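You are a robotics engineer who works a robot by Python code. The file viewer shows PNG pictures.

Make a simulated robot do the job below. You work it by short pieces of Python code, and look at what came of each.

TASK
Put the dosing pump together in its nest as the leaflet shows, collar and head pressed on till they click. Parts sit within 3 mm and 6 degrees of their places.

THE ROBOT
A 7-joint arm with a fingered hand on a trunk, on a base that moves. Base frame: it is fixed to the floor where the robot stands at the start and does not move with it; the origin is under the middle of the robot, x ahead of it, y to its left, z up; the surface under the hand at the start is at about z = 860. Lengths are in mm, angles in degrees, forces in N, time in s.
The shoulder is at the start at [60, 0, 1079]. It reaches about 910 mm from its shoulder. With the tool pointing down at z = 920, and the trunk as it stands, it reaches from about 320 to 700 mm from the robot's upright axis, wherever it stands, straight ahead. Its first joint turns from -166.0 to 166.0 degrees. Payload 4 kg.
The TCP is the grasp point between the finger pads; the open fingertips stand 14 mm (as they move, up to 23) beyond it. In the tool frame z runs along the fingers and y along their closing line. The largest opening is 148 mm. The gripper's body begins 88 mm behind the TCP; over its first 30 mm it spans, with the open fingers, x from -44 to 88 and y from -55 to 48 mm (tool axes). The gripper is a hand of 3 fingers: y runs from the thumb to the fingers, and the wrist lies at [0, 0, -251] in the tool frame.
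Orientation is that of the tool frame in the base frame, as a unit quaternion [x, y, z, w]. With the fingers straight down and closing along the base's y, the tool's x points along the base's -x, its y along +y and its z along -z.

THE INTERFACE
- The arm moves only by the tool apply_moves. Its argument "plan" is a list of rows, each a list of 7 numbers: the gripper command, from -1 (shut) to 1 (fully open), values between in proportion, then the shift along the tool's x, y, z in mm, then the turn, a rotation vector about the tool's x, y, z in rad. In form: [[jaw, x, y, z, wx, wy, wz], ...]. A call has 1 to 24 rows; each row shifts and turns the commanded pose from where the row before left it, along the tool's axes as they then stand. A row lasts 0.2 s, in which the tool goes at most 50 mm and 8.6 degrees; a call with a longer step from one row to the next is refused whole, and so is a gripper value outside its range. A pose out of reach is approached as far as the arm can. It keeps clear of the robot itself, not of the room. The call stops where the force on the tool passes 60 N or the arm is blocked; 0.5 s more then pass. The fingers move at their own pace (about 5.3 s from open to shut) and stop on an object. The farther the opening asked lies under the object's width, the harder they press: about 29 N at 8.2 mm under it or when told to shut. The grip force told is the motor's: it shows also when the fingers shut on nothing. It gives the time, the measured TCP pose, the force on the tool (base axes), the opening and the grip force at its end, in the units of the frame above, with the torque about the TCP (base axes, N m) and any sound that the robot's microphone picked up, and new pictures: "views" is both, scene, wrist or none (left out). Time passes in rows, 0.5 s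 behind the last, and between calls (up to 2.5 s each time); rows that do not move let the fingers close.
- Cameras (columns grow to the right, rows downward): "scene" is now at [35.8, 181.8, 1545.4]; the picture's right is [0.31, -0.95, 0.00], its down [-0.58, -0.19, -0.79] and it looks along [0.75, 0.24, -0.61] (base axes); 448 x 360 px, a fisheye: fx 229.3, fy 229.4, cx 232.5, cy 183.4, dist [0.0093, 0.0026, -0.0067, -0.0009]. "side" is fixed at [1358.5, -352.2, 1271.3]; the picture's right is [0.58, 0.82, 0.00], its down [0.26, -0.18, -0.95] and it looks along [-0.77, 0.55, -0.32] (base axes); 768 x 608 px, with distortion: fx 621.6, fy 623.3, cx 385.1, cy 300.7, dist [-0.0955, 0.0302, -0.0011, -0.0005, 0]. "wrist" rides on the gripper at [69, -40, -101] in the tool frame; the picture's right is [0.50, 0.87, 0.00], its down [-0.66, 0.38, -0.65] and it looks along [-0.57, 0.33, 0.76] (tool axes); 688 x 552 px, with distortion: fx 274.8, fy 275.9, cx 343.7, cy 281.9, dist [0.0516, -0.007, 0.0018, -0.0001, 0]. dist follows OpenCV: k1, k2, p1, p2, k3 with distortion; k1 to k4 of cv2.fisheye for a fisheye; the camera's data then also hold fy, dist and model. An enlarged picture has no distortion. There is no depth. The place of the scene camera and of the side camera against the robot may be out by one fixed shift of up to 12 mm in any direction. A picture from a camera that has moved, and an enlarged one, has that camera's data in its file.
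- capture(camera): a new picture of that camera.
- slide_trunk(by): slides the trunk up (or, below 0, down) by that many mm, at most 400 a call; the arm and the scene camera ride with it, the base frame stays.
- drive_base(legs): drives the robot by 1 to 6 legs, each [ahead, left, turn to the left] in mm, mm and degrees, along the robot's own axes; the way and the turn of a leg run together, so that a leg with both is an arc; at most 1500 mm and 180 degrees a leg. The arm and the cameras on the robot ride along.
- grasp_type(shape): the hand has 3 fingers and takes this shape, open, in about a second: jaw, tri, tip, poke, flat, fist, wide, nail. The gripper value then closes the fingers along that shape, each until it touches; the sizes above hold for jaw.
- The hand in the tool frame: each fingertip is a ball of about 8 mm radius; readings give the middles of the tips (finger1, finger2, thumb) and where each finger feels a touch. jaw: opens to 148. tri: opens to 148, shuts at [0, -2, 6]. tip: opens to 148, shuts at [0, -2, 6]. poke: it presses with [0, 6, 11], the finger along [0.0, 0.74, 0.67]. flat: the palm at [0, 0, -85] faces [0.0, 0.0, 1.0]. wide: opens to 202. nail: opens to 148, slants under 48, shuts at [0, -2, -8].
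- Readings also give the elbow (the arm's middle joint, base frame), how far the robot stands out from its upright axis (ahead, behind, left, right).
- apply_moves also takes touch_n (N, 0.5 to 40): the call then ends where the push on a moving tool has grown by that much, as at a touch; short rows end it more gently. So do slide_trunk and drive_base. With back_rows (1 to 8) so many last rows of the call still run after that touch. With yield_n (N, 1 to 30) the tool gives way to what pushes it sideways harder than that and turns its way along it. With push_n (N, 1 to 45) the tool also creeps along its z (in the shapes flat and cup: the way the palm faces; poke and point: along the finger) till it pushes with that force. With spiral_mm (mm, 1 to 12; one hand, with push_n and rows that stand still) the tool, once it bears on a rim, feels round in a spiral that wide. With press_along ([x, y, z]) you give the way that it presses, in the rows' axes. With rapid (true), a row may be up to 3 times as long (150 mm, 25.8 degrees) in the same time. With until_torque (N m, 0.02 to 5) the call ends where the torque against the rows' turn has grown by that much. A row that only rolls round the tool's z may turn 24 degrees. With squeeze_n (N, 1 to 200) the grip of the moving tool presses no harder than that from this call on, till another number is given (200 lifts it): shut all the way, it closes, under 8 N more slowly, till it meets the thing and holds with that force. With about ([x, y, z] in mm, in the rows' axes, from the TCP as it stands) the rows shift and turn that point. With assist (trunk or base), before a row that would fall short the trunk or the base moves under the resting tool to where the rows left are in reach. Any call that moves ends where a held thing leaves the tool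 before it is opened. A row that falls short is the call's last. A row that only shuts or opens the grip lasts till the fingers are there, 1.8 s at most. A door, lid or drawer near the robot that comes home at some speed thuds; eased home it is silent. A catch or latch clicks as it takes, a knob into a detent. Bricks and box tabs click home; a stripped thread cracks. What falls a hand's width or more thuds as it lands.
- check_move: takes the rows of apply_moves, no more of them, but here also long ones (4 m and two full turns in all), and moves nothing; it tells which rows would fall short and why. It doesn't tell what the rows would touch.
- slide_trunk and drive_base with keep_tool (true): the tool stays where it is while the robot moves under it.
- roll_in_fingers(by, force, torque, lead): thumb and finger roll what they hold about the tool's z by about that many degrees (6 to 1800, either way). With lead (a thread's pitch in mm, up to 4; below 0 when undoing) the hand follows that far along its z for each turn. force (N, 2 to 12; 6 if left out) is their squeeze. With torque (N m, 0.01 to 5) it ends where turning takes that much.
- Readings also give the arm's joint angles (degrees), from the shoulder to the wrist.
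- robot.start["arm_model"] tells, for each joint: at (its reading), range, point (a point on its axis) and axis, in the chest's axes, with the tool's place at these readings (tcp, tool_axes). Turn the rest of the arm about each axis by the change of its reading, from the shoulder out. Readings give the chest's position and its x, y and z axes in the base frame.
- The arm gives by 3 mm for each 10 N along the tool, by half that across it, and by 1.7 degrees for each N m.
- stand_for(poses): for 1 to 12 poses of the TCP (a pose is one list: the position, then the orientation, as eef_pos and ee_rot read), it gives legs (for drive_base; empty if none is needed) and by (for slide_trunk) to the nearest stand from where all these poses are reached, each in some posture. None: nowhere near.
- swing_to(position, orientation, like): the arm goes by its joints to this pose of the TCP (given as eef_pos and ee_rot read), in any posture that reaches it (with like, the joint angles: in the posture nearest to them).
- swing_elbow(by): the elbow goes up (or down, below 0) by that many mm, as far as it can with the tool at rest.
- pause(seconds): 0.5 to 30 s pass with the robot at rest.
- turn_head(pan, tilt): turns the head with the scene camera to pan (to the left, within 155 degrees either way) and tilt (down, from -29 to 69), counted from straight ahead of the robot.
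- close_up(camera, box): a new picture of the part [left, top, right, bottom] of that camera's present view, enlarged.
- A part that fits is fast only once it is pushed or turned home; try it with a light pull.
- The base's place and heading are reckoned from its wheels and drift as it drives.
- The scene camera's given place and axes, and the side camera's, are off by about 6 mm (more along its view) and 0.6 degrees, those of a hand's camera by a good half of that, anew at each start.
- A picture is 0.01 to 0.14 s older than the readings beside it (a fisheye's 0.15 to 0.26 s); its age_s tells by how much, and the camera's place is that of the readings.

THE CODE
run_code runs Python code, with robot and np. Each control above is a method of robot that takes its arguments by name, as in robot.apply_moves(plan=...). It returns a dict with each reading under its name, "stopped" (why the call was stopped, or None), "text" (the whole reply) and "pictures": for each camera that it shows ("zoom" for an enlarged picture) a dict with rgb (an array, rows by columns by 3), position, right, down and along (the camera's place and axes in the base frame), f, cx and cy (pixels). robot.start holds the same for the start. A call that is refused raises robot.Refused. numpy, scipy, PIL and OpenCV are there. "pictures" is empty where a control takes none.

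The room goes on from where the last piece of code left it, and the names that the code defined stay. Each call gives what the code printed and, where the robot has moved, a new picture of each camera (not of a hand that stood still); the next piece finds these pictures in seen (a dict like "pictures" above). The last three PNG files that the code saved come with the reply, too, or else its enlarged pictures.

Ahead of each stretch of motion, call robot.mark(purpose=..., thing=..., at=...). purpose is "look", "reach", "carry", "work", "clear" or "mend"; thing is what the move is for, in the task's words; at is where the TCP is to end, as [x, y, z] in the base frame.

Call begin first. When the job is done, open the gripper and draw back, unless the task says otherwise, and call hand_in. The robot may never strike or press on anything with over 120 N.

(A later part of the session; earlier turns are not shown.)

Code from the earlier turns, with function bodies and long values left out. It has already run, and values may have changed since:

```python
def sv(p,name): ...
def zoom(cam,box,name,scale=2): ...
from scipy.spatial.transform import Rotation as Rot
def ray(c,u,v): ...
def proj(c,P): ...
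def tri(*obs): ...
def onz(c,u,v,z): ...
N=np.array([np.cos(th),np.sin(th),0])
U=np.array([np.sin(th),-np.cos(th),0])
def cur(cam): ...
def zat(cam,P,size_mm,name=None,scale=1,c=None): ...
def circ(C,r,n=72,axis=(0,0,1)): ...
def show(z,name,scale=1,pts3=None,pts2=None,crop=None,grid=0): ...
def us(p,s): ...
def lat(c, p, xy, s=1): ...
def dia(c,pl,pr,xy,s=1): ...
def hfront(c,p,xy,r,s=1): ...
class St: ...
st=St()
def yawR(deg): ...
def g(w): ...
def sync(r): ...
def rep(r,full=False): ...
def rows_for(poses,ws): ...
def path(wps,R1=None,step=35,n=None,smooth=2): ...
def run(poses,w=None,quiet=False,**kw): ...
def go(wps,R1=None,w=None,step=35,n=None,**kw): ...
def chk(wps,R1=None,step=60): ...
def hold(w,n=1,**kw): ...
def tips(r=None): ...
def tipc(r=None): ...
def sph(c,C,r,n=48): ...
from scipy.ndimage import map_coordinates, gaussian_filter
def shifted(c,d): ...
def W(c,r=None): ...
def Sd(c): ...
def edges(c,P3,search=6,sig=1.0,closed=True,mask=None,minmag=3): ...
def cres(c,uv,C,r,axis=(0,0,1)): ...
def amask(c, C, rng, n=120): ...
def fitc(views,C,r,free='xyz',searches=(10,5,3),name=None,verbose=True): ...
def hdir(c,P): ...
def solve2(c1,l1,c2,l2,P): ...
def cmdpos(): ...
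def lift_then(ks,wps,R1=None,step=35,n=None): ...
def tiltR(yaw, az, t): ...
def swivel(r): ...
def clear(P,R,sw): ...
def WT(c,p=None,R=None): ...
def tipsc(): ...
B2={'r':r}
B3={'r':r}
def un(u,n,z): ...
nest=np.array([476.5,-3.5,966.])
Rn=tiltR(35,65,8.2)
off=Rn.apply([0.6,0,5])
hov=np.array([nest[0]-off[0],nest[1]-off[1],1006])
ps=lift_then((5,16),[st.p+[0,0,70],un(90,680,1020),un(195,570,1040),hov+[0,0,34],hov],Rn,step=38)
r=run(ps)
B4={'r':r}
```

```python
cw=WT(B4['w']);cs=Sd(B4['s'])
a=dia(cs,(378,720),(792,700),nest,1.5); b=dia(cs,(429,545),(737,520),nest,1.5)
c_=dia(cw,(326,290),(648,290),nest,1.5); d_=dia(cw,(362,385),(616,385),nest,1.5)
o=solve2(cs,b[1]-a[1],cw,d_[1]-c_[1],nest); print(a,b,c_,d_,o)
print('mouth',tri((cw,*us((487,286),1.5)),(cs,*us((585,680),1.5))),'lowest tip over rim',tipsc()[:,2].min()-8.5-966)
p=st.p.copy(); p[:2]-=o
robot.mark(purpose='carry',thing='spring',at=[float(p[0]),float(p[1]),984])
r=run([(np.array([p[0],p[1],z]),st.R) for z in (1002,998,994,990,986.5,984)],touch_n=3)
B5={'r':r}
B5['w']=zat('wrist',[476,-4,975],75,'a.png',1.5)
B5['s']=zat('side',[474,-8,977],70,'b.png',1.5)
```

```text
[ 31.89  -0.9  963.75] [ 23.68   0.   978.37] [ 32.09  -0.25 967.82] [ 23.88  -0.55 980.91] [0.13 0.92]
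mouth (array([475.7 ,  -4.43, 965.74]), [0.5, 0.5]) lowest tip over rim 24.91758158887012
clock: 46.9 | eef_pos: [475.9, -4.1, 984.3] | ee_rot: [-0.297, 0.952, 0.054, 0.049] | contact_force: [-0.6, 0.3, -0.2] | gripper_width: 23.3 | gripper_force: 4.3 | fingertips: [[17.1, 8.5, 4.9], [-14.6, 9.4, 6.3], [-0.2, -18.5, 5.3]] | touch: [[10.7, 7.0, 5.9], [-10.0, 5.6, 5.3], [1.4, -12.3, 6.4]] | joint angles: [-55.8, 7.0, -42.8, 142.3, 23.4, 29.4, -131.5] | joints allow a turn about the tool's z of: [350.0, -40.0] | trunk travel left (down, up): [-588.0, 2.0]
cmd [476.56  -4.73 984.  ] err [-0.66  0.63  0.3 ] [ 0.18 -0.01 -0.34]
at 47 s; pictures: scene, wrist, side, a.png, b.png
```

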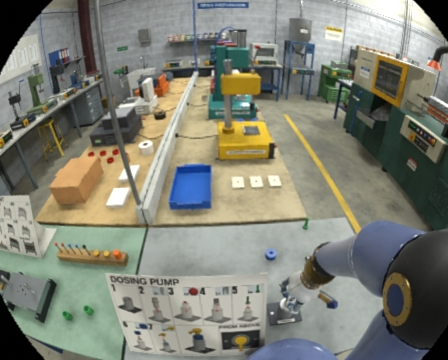

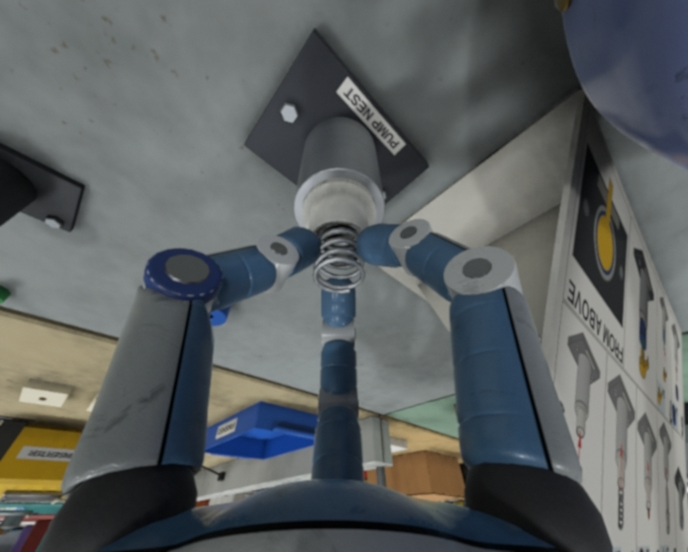

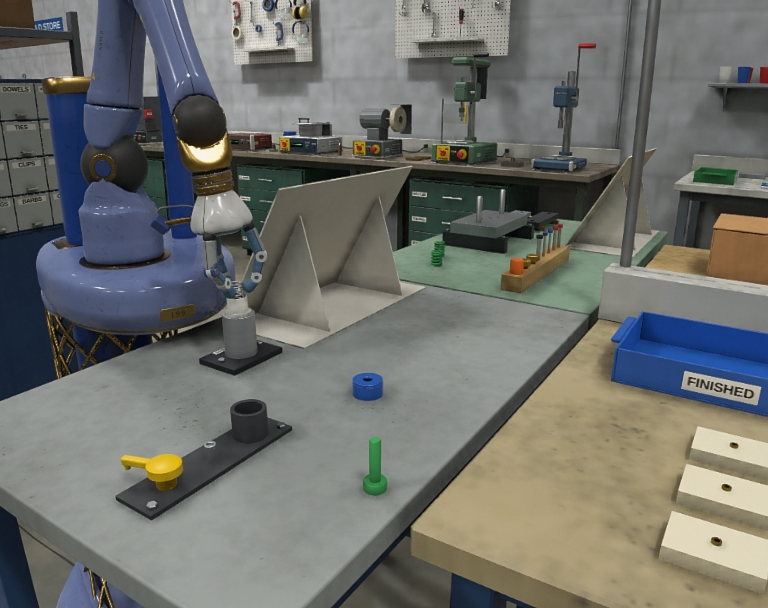

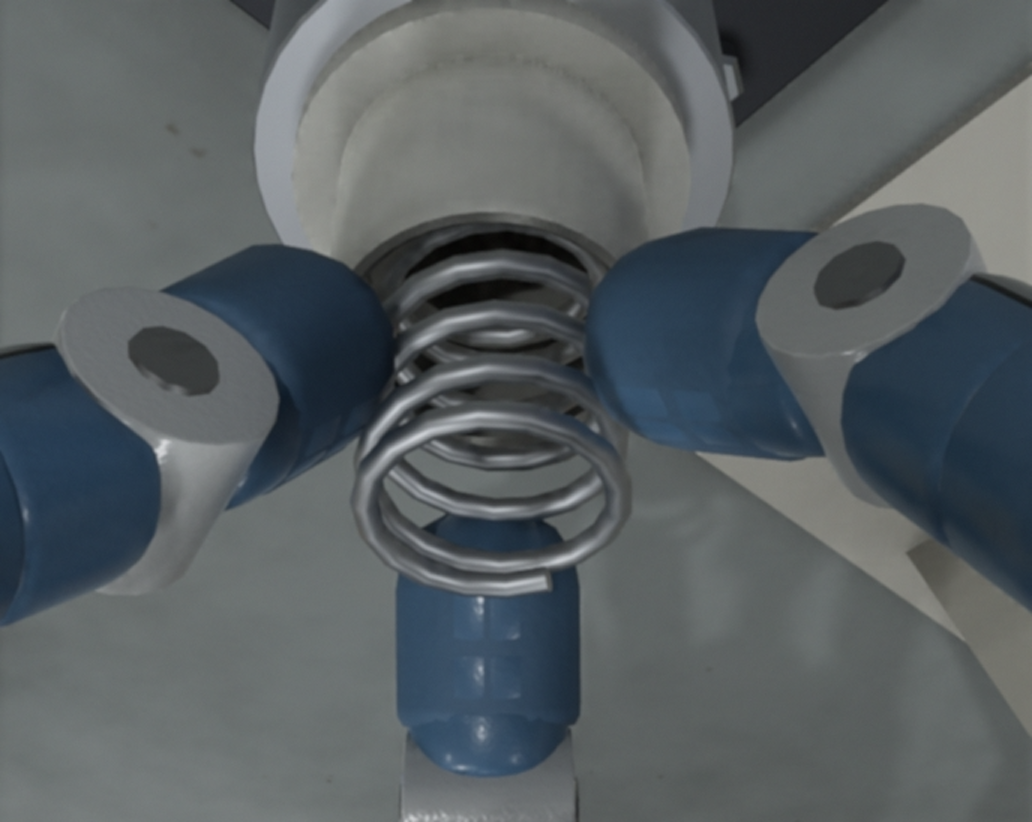

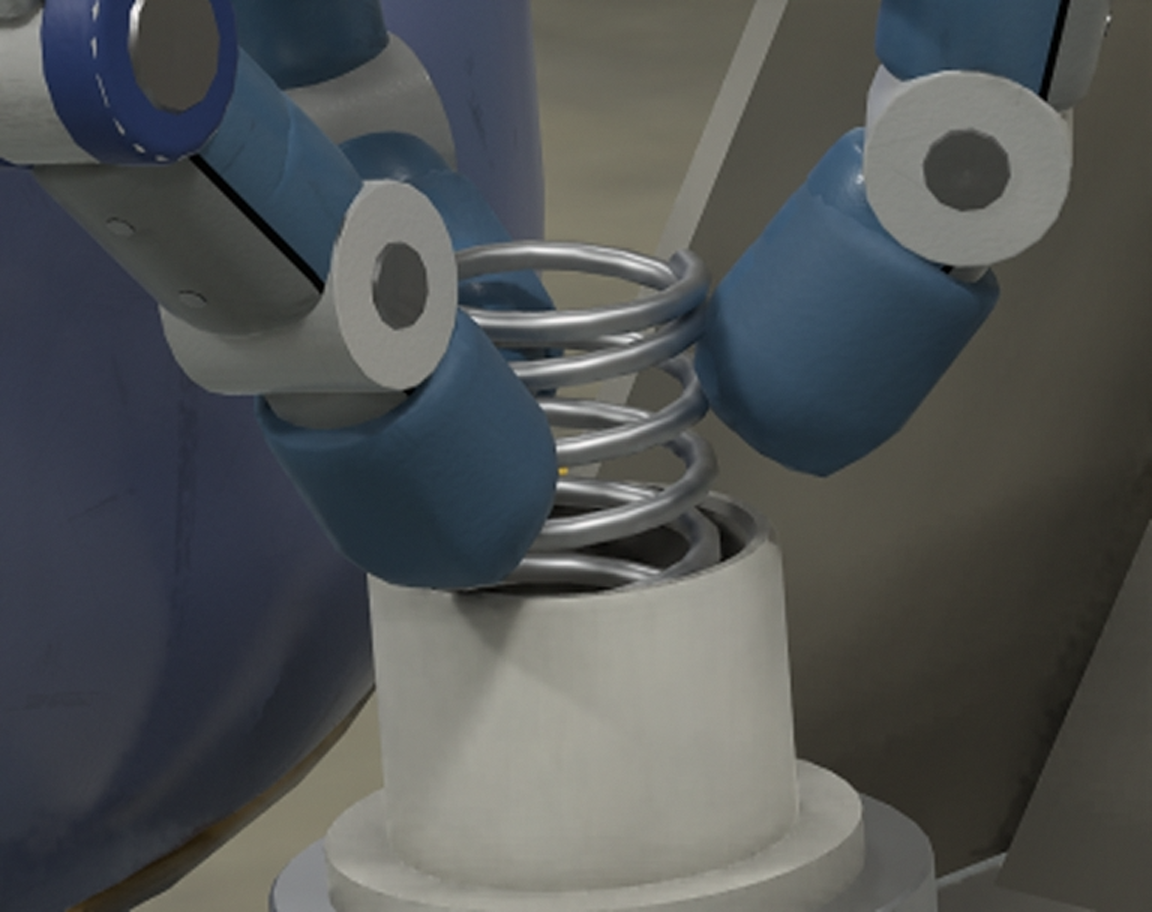

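```python
robot.mark(purpose='clear',thing='spring',at=[476.6,-4.7,1010])
r=hold(32,1)
B6={'r':r}
B6['w']=zat('wrist',[476,-4,975],75,'a.png',1)
B6['s']=zat('side',[474,-8,977],70,'b.png',1)
for t in (8,9,10,11,12,13):
    print(t,end=' '); chk([[480,-5,1020],[800,-25,1000],[889,-28,950],[889,-28,920]],tiltR(36,6,t))
```

```text
clock: 48.2 | eef_pos: [476.0, -4.0, 984.0] | ee_rot: [-0.297, 0.952, 0.054, 0.049] | contact_force: [-0.5, 0.0, -0.3] | mean force: [-0.07, -0.15, -0.01] | gripper_width: 32.1 | gripper_force: 0.1 | fingertips: [[21.7, 11.6, 5.2], [-21.8, 13.0, 6.5], [-0.1, -23.3, 6.2]] | joint angles: [-55.7, 7.0, -42.8, 142.4, 23.6, 29.3, -131.6] | joints allow a turn about the tool's z of: [350.0, -40.0] | trunk travel left (down, up): [-588.0, 2.0]
cmd [476.56  -4.73 984.  ] err [-0.56  0.73  0.  ] [ 0.18 -0.01 -0.34]
8 every row is in reach
fingertips at the last pose, as now bent (base frame): [[866.0, -31.0, 910.0], [899.0, -6.0, 915.0], [903.0, -47.0, 915.0]]
9 every row is in reach
fingertips at the last pose, as now bent (base frame): [[866.0, -31.0, 910.0], [899.0, -7.0, 915.0], [903.0, -47.0, 915.0]]
10 every row is in reach
fingertips at the last pose, as now bent (base frame): [[866.0, -31.0, 909.0], [899.0, -7.0, 916.0], [903.0, -47.0, 915.0]]
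11 every row is in reach
fingertips at the last pose, as now bent (base frame): [[866.0, -31.0, 909.0], [899.0, -6.0, 916.0], [903.0, -47.0, 915.0]]
12 every row is in reach
fingertips at the last pose, as now bent (base frame): [[866.0, -31.0, 908.0], [899.0, -6.0, 916.0], [903.0, -47.0, 916.0]]
13 every row is in reach
fingertips at the last pose, as now bent (base frame): [[866.0, -31.0, 908.0], [899.0, -7.0, 916.0], [903.0, -47.0, 916.0]]
at 48 s; pictures: scene, wrist, side, a.png, b.png
```

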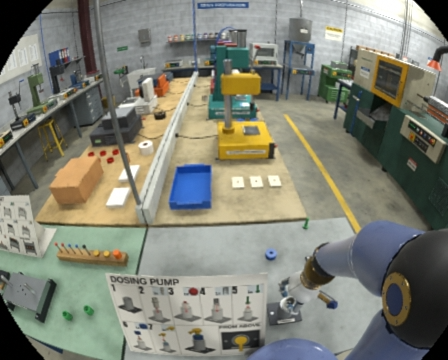

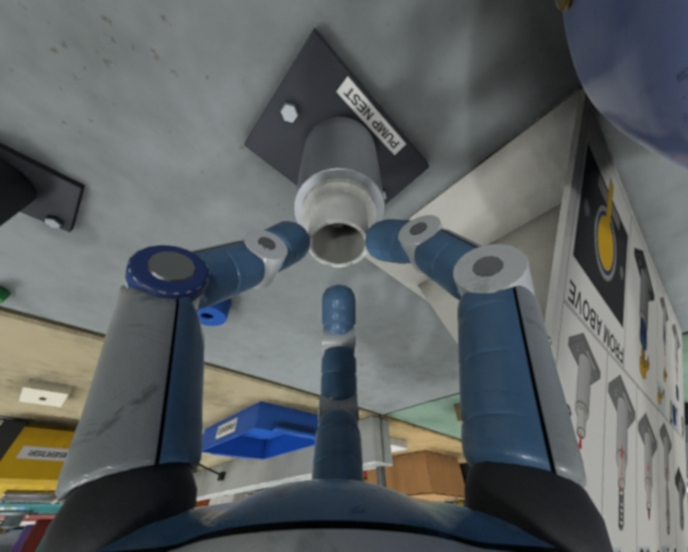

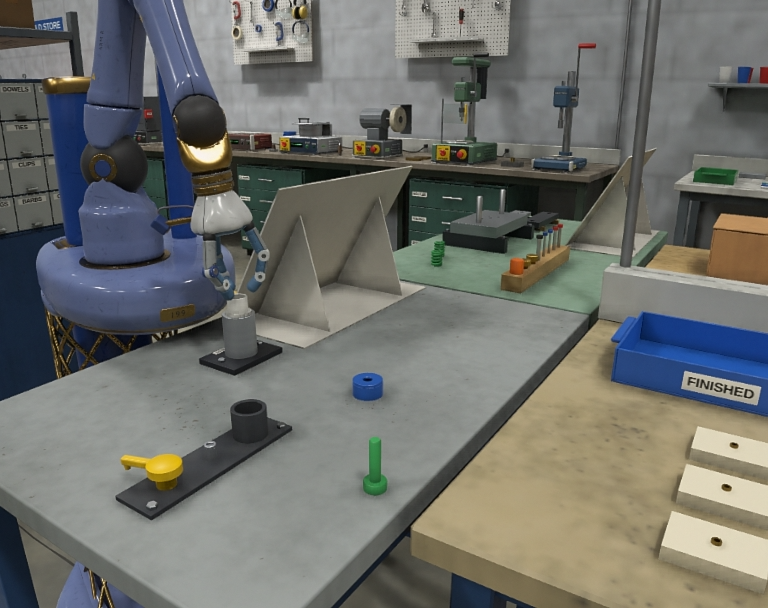

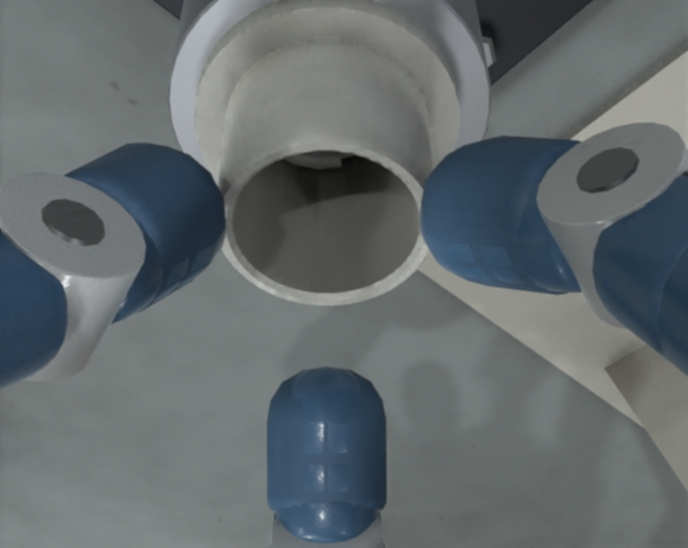

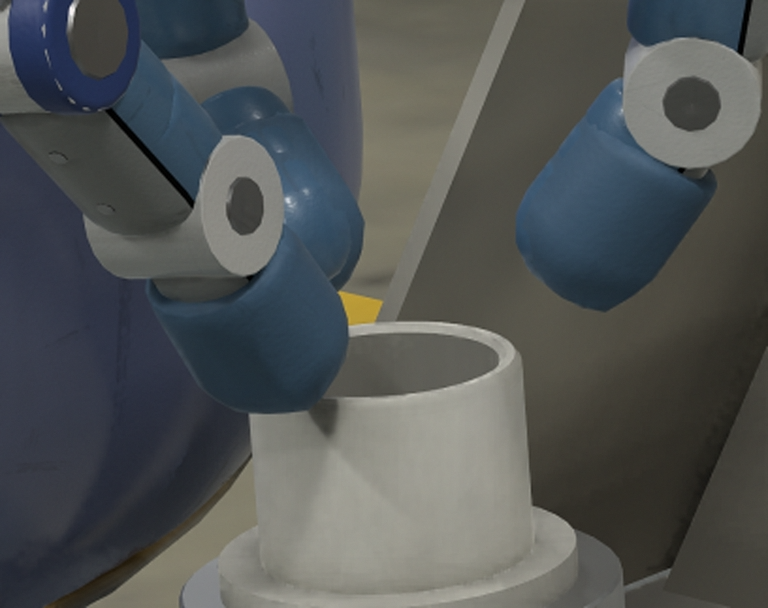

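```python
cw=WT(B6['w']); print('spring top z',hfront(cw,(315,160),[475.7,-4.4],-11))
Rp=tiltR(36,6,10)
robot.mark(purpose='reach',thing='piston',at=[889,-28,920])
r=go([st.p+[0,0,35],[820,-25,1005],[889,-28,975],[889,-28,945]],Rp,w=28,step=38)
C1={'r':r}
C1['w']=zat('wrist',[890,-28,915],80)
C1['s']=zat('side',[889,-31,925],70)
cw=WT(C1['w']);cs=Sd(C1['s']);T=tipsc()
show(cw,'a.png',1.5,pts3=[sph(cw,t,8) for t in T]+[T])
show(cs,'b.png',1.5,pts3=[sph(cs,t,8) for t in T]+[T]); print(proj(cs,T)*1.5)
```

```text
spring top z 938.4
clock: 51.5 | eef_pos: [888.2, -30.1, 943.9] | ee_rot: [-0.306, 0.948, -0.015, 0.082] | contact_force: [0.2, 0.1, 0.0] | gripper_width: 28.4 | gripper_force: 0.0 | fingertips: [[18.9, 10.7, 5.8], [-19.3, 11.0, 5.9], [0.0, -22.0, 6.6]] | joint angles: [-16.1, 73.0, -36.5, 34.3, 37.6, 69.5, -130.3] | joints allow a turn about the tool's z of: [310.0, -40.0] | trunk travel left (down, up): [-588.0, 2.0]
cmd [889. -28. 945.] err [-0.8 -2.1 -1.1] [ 0.24  0.46 -0.2 ]
[[375.43 191.91]
 [823.86 205.17]
 [449.75 382.1 ]]
at 51 s; pictures: scene, wrist, side, a.png, b.png
```

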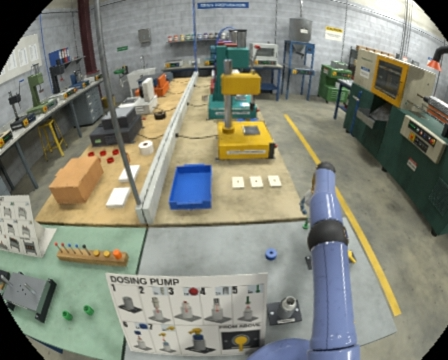

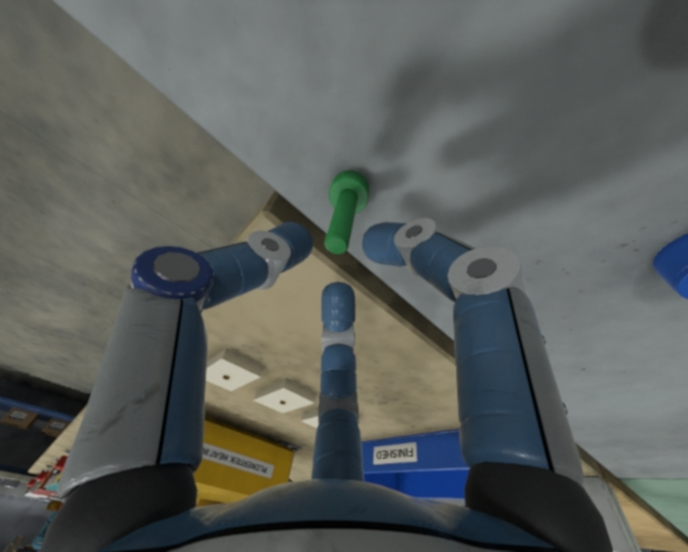

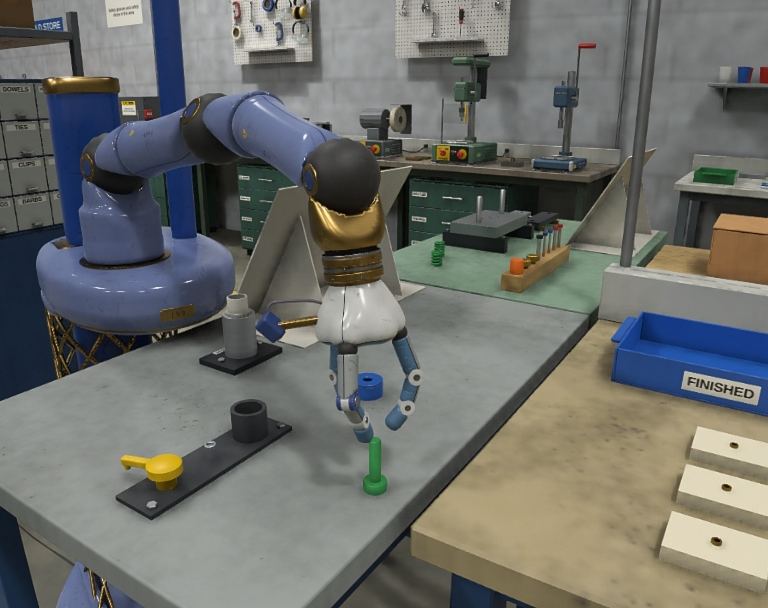

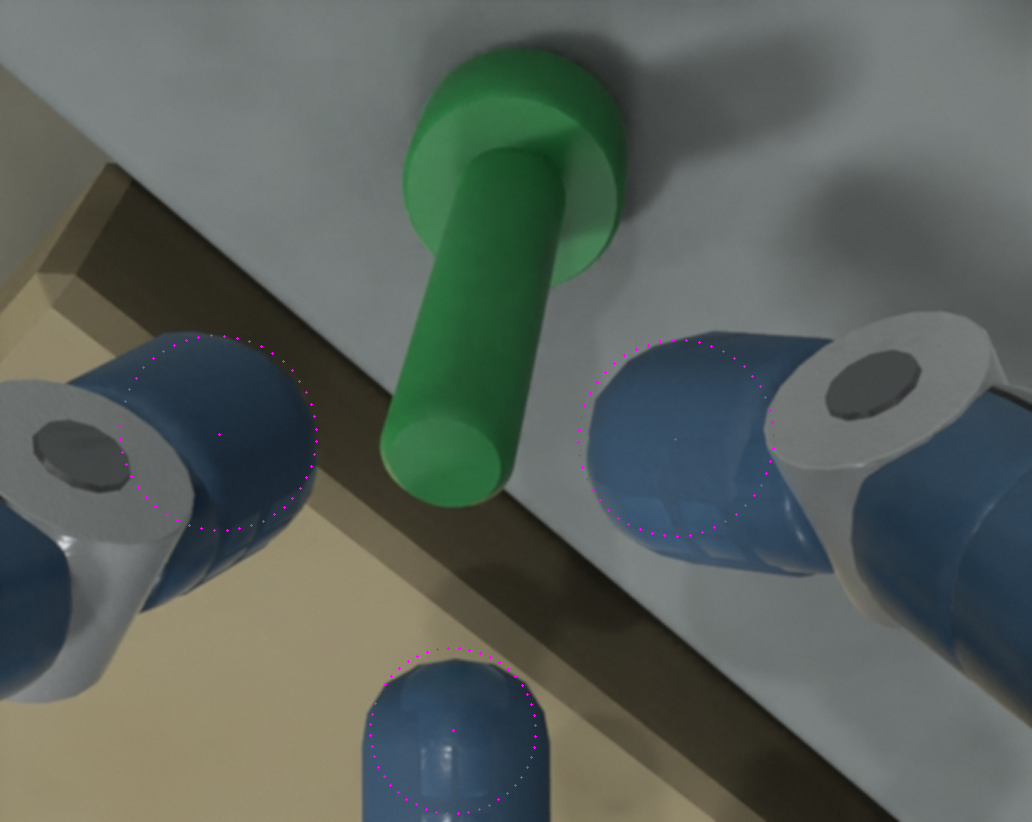

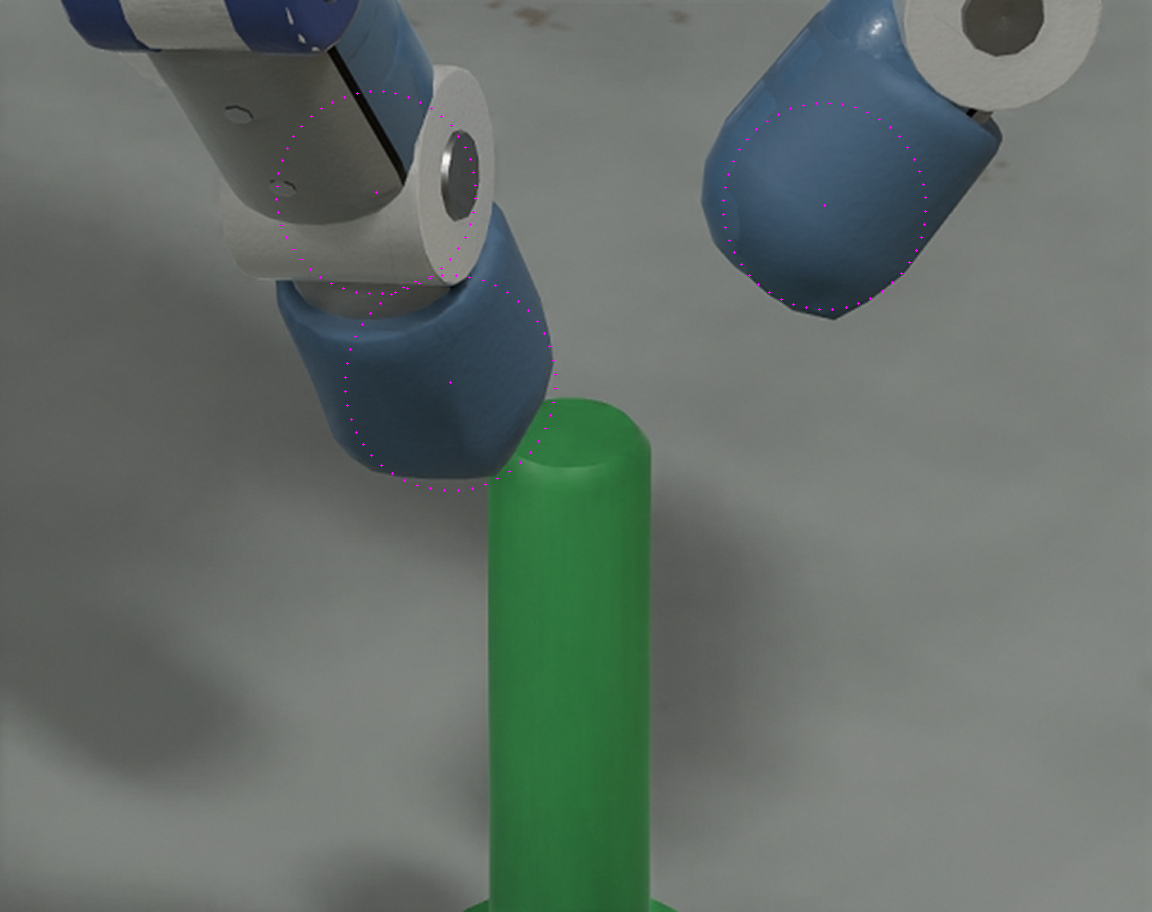

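```python
top,e=tri((cw,*us((446-3,461),1.5)),(cs,*us((571+13,432+3),1.5)));print(top,e)
l1=lat(cw,(458-3,400),top,1.5)[0]; l2=lat(cs,(569.5+13,550),top,1.5)[0]
ax=top[:2]+solve2(cw,l1,cs,l2,top); print('axis',ax)
tgt=np.array([ax[0],ax[1],top[2]-10])-Rp.apply([0,0,6]); print(tgt)
r=go([tgt+[0,0,15],tgt],n=3,w=24)
C2={'r':r}
C2['w']=zat('wrist',[890,-28,910],70)
C2['s']=zat('side',[889,-31,915],70)
cw=WT(C2['w']);cs=Sd(C2['s']);T=tipsc()
show(cw,'a.png',1.5,pts3=[sph(cw,t,8) for t in T]+[T,circ(top,5.3)])
show(cs,'b.png',1.5,pts3=[sph(cs,t,8) for t in T]+[T,circ(top,5.3)]); print(proj(cs,T)*1.5)
```

```text
[893.73 -27.09 924.69] [0.1, 0.1]
axis [893.87 -27.46]
[892.84 -27.57 920.6 ]
clock: 52.5 | eef_pos: [891.3, -29.1, 919.6] | ee_rot: [-0.306, 0.948, -0.014, 0.083] | contact_force: [0.1, -0.1, 0.5] | gripper_width: 23.7 | gripper_force: 0.1 | fingertips: [[17.3, 10.1, 6.0], [-17.6, 10.5, 6.5], [0.4, -19.3, 5.9]] | joint angles: [-15.3, 76.0, -35.8, 32.0, 37.5, 68.2, -129.6] | joints allow a turn about the tool's z of: [300.0, -40.0] | trunk travel left (down, up): [-588.0, 2.0]
cmd [892.84 -27.57 920.6 ] err [-1.54 -1.53 -1.  ] [ 0.39  0.39 -0.18]
[[423.78 366.76]
 [837.26 387.33]
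 [490.75 542.96]]
at 52 s; pictures: scene, wrist, side, a.png, b.png
```

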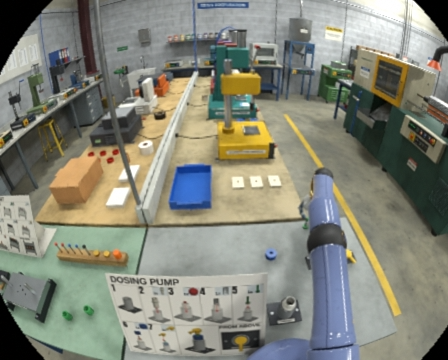

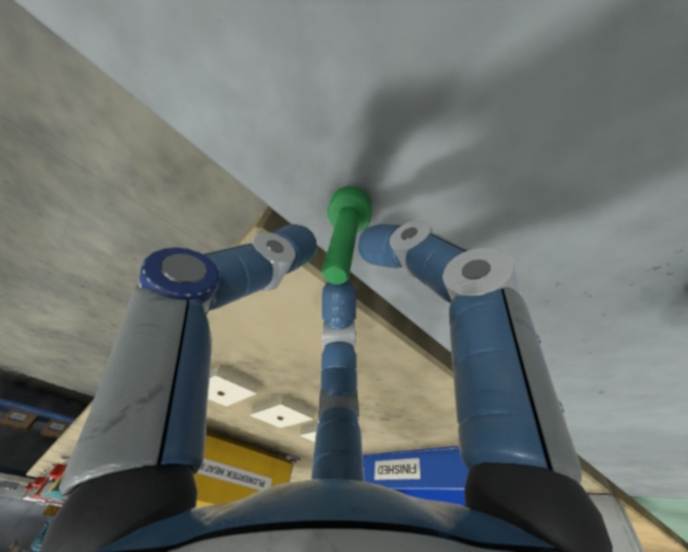

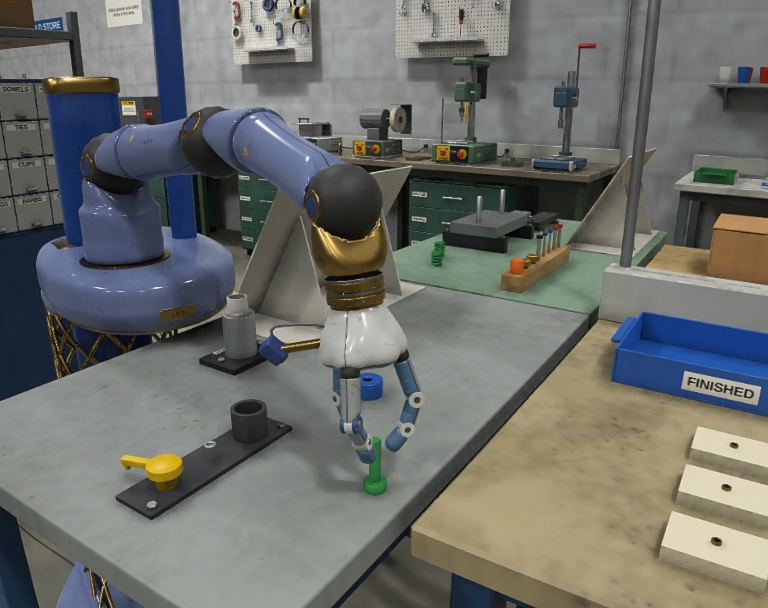

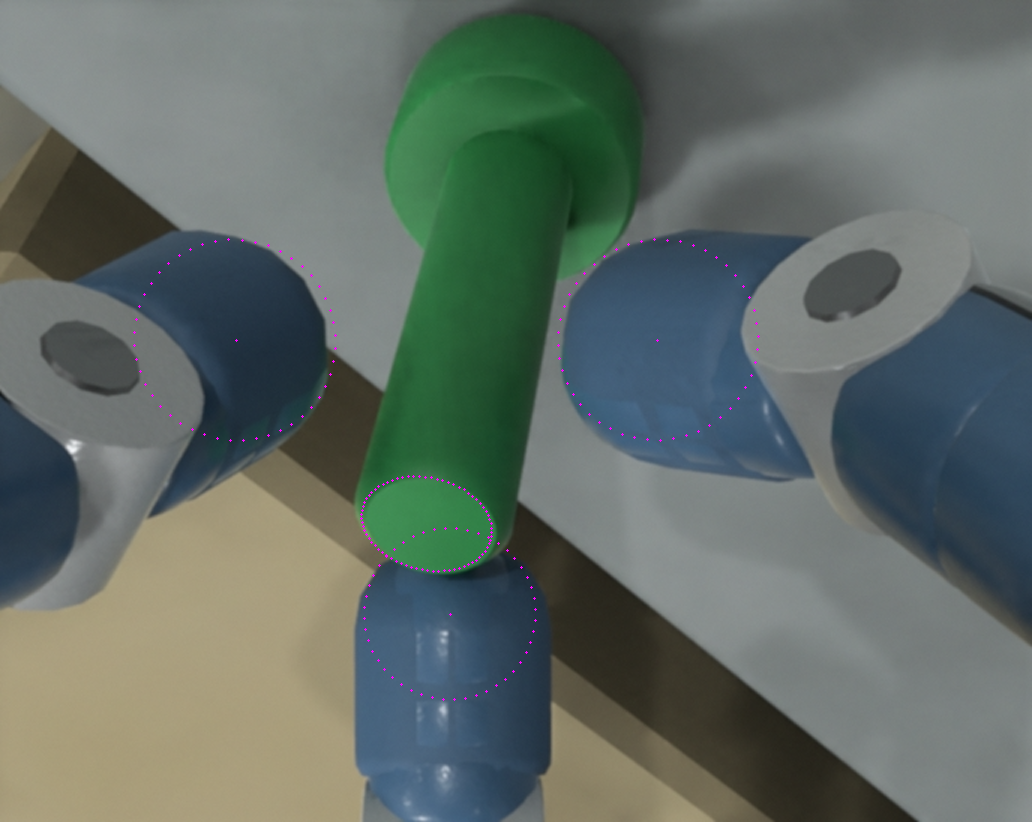

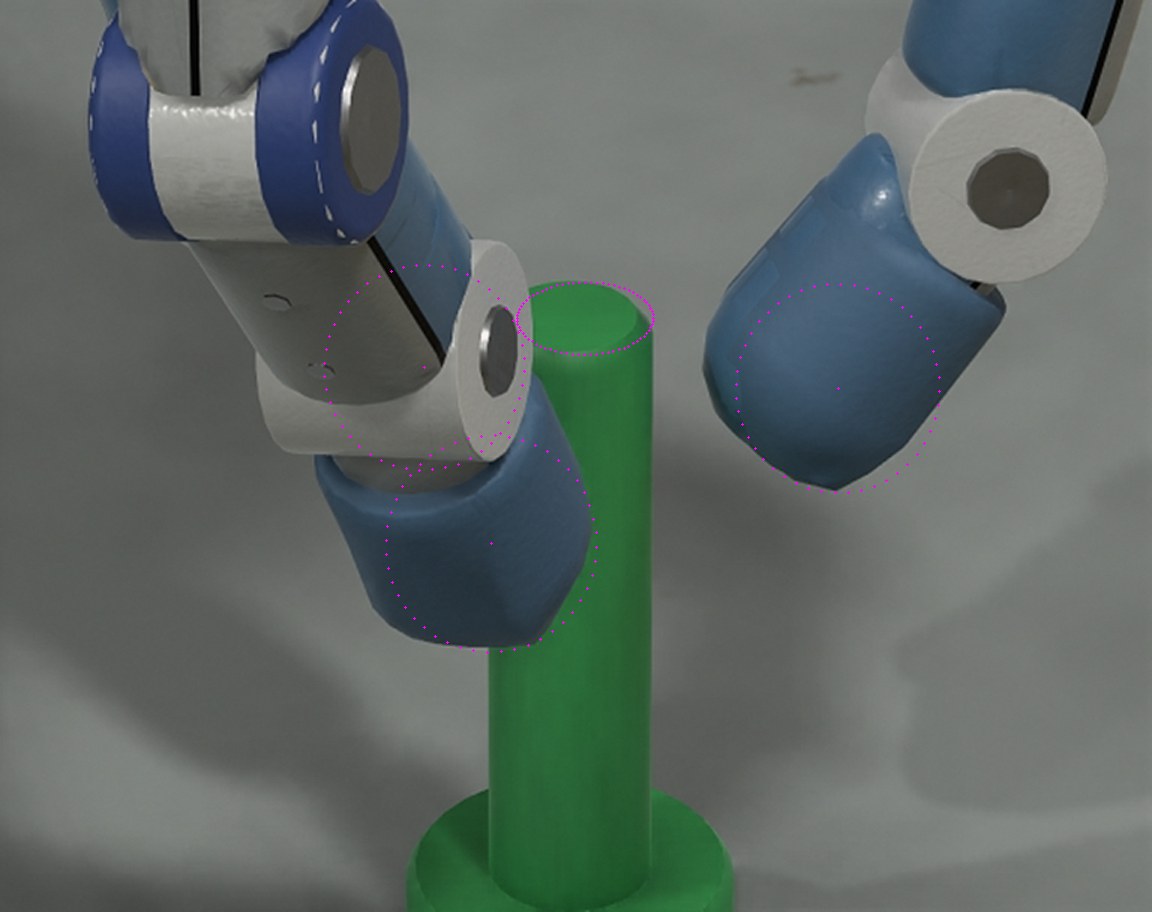

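```python
r=hold(0,2,squeeze_n=7)
print(tipc())
C3={'r':r}
C3['w']=zat('wrist',[890,-28,900],80,'a.png',1.5)
C3['s']=zat('side',[889,-31,897],80,'b.png',1.5)
```

```text
clock: 53.8 | eef_pos: [891.3, -29.0, 919.7] | ee_rot: [-0.306, 0.948, -0.014, 0.083] | contact_force: [0.3, 0.0, 0.2] | mean force: [-0.04, 0.17, 0.2] | gripper_width: 9.8 | gripper_force: 6.6 | fingertips: [[11.1, 6.6, 4.9], [-10.9, 6.5, 5.6], [-0.2, -12.2, 6.5]] | touch: [[6.4, 3.3, 6.2], [-5.8, 4.1, 4.8], [0.1, -6.1, 4.6]] | joint angles: [-15.3, 75.9, -35.8, 32.0, 37.5, 68.2, -129.6] | joints allow a turn about the tool's z of: [300.0, -40.0] | trunk travel left (down, up): [-588.0, 2.0]
cmd [892.84 -27.57 920.6 ] err [-1.54 -1.43 -0.9 ] [ 0.39  0.39 -0.18]
(array([0.13, 0.4 ]), np.float64(12.603153789106699))
at 54 s; pictures: scene, wrist, side, a.png, b.png
```

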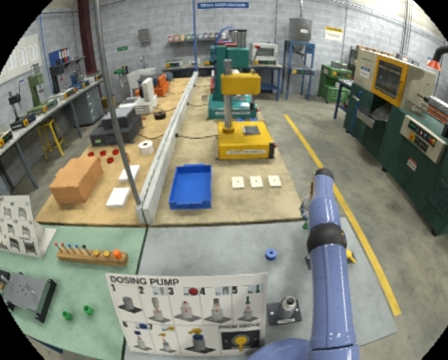

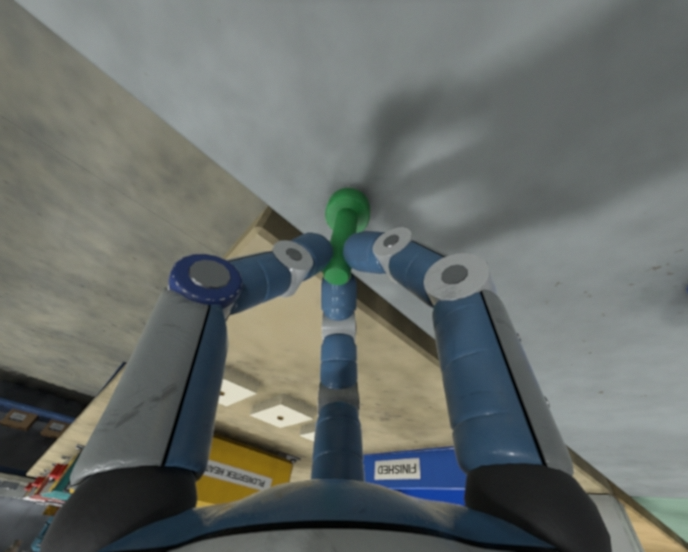

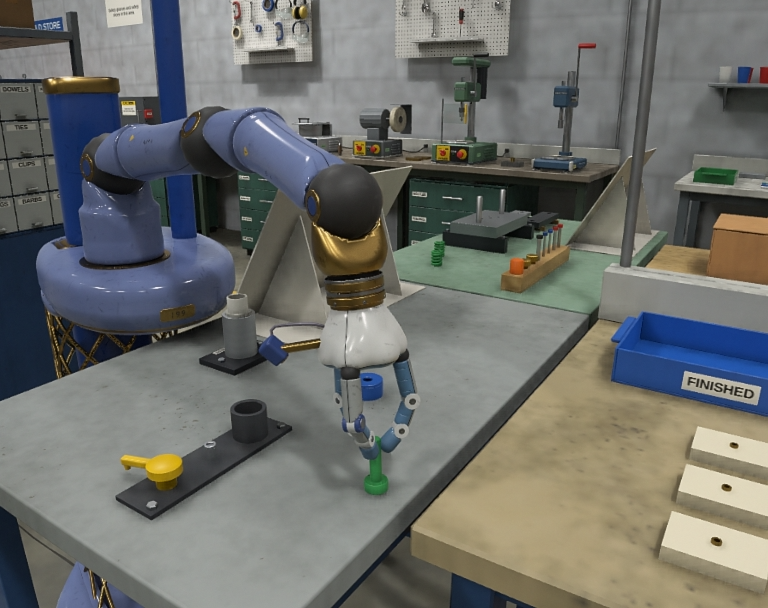

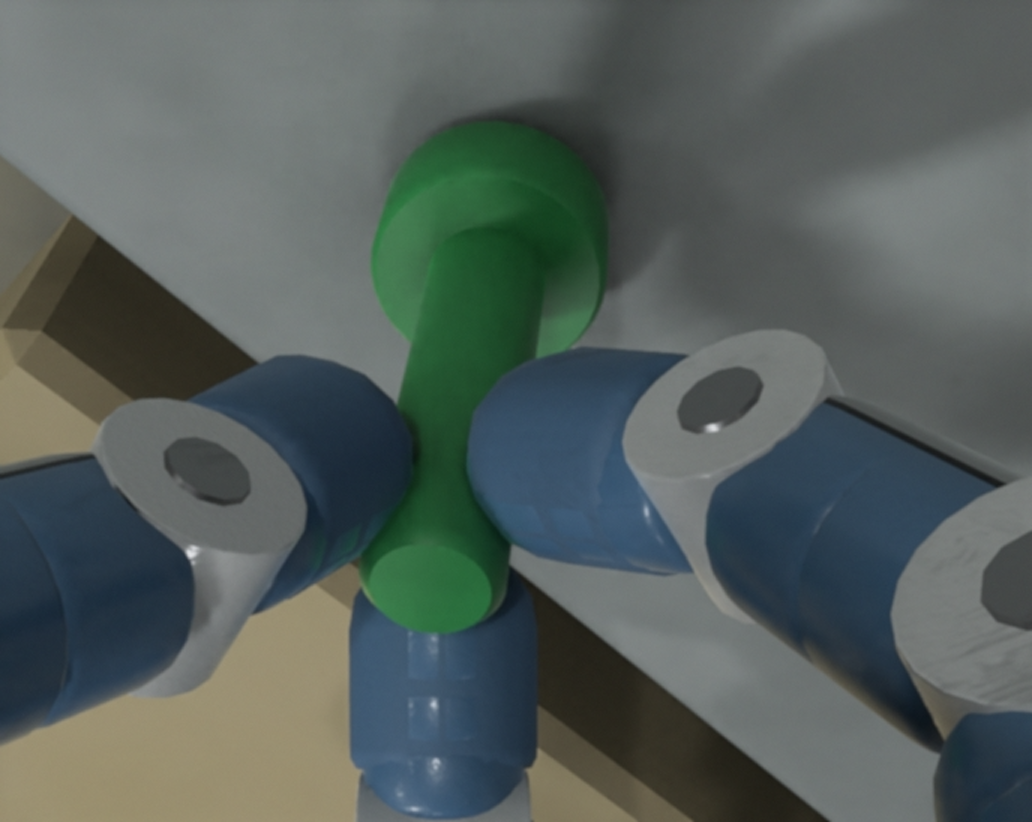

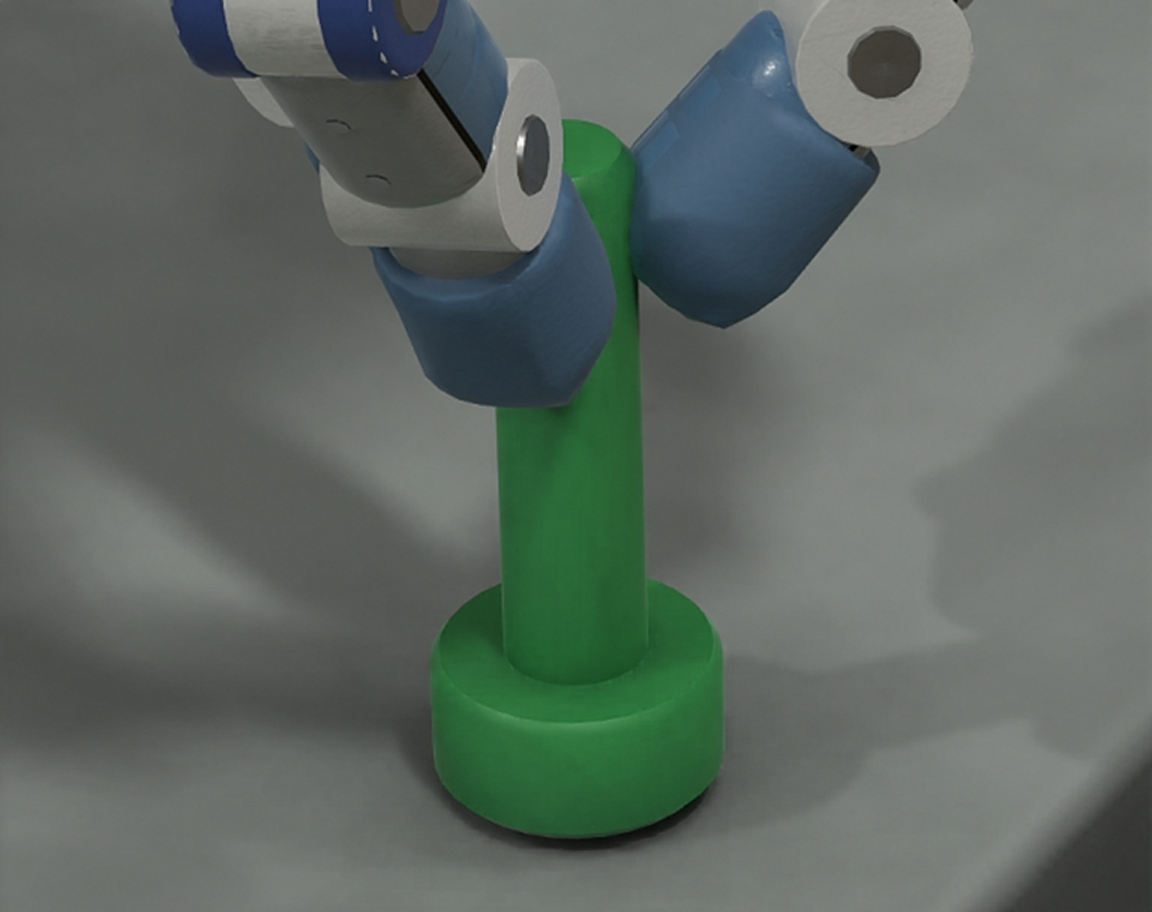

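```python
def spans(c,rows,kind,s=1.5):
    im=c['rgb'].astype(float); R_,G_,B_=im[...,0],im[...,1],im[...,2]; tot=R_+G_+B_+10
    m={'g':(2*G_-R_-B_)/tot,'b':(2*B_-R_-G_)/tot,'y':(R_+G_-2*B_)/tot}[kind]; m=gaussian_filter(m,.8); out=[]
    for y,x in rows:
        yy=int(round(us((0,y),s)[1])); xx=int(round(us((x,0),s)[0])); v=m[yy]; thr=v[xx]*0.45
        l=xx
        while v[l]>thr and l>0: l-=1
        h=xx
        while v[h]>thr and h<len(v)-1: h+=1
        out.append(((l+(thr-v[l])/(v[l+1]-v[l]),yy),(h-(thr-v[h])/(v[h-1]-v[h]),yy)))
    return out
cw=WT(C3['w']);cs=Sd(C3['s'])
Ds=np.array([dia(cs,a,b,top) for a,b in spans(cs,[(420,570),(480,570),(560,570),(680,570),(740,570)],'g')]); print(Ds)
Dw=np.array([[0,*lat(cw,(431,588),top,1.5)],[0,*lat(cw,(488,272),top,1.5)]]); print(Dw)
cw2=WT(C2['w']); D0=np.array([lat(cw2,(429,524),top,1.5),lat(cw2,(512,178),top,1.5)]); print(D0)
ks=np.polyfit(Ds[:,2],Ds[:,1],1)[0]-0.003; kw=(Dw[0,1]-Dw[1,1]-(D0[0,0]-D0[1,0]))/50
k=solve2(cs,ks,cw,kw,top); up=np.r_[k,1]; up/=np.linalg.norm(up); print('lean',np.degrees(k))
fix=Rot.align_vectors([[0,0,1]],[up])[0]
Rn=Rot.from_euler('z',5,degrees=True)*fix*Rot.from_quat(r['ee_rot']); print(Rn.apply([0,0,1]))
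nest=np.array([476.2,-4.3,966.])
off=Rn.apply([0.1,0.3,5.6]); hov=np.array([nest[0]-off[0],nest[1]-off[1],966+58+6])
ps=lift_then(([-1,0,5],[-4,0,16]),[st.p+[-25,0,80],[760,-20,1060],hov+[0,0,32],hov],Rn,step=38)
print(len(ps),robot.check_move(plan=rows_for(ps+[(hov-[0,0,35],Rn)],[0]*24))['text'])
```

```text
[[ 12.78  -0.96 898.76]
 [ 12.77  -0.84 892.6 ]
 [ 12.78  -0.68 884.38]
 [ 26.09  -0.39 872.  ]
 [ 26.    -0.27 865.68]]
[[  0.    -1.04 924.9 ]
 [  0.     0.6  875.75]]
[[ -0.21 924.54]
 [ -0.37 873.47]]
lean [-2.5   0.03]
[ 0.12  0.04 -0.99]
17 every row is in reach
fingertips at the last pose, as now bent (base frame): [[464.0, -7.0, 989.0], [481.0, 8.0, 990.0], [485.0, -13.0, 990.0]]
at 54 s; pictures: scene, wrist, side
```

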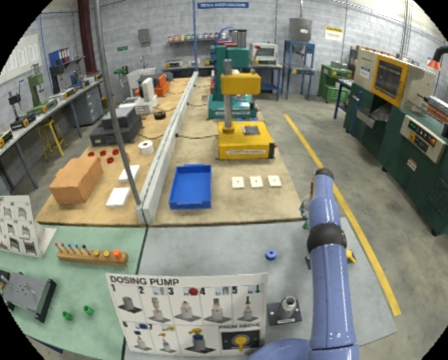

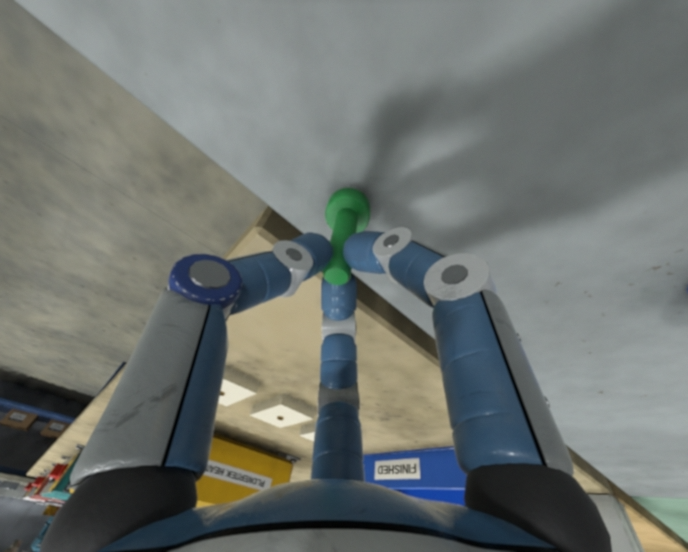

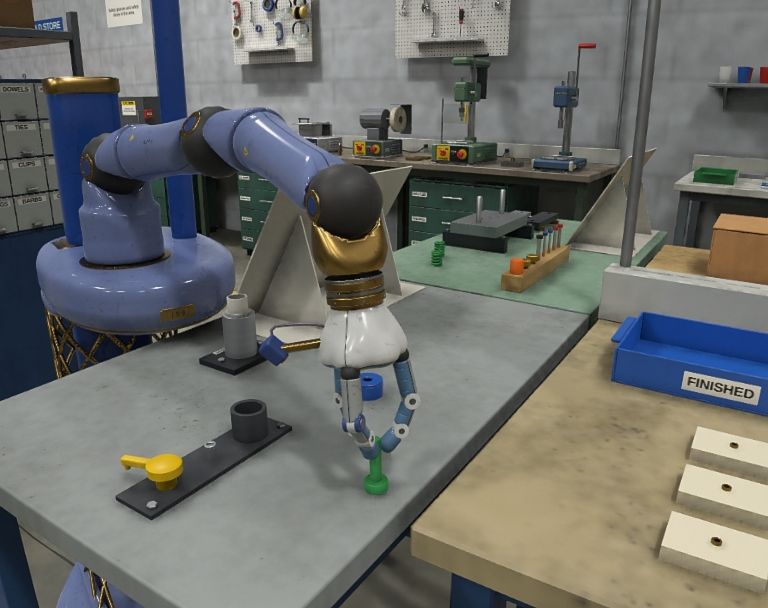

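```python
robot.mark(purpose='carry',thing='piston',at=[float(hov[0]),float(hov[1]),998])
r=run(ps)
C4={'r':r}
C4['w']=zat('wrist',[476,-4,992],85,'a.png',1.5)
C4['s']=zat('side',[474,-8,995],80,'b.png',1.5)
C4['c']=zat('scene',[476,-4,975],80,'c.png',2)
```

```text
clock: 57.8 | eef_pos: [475.9, -3.0, 1030.4] | ee_rot: [-0.342, 0.938, -0.005, 0.061] | contact_force: [0.1, 0.2, -0.7] | gripper_width: 9.3 | gripper_force: 6.9 | fingertips: [[11.5, 5.2, 5.3], [-10.9, 6.5, 5.6], [-0.2, -12.2, 6.5]] | touch: [[5.8, 3.2, 5.8], [-6.0, 4.4, 5.4], [0.1, -5.2, 5.2]] | joint angles: [-72.1, -5.0, -49.8, 140.2, -7.7, 36.4, -102.1] | joints allow a turn about the tool's z of: [280.0, -130.0] | trunk travel left (down, up): [-588.0, 2.0]
cmd [ 475.8    -4.66 1030.  ] err [0.1  1.66 0.4 ] [-0.1   0.17 -0.68]
at 58 s; pictures: scene, wrist, side, a.png, b.png, c.png
```

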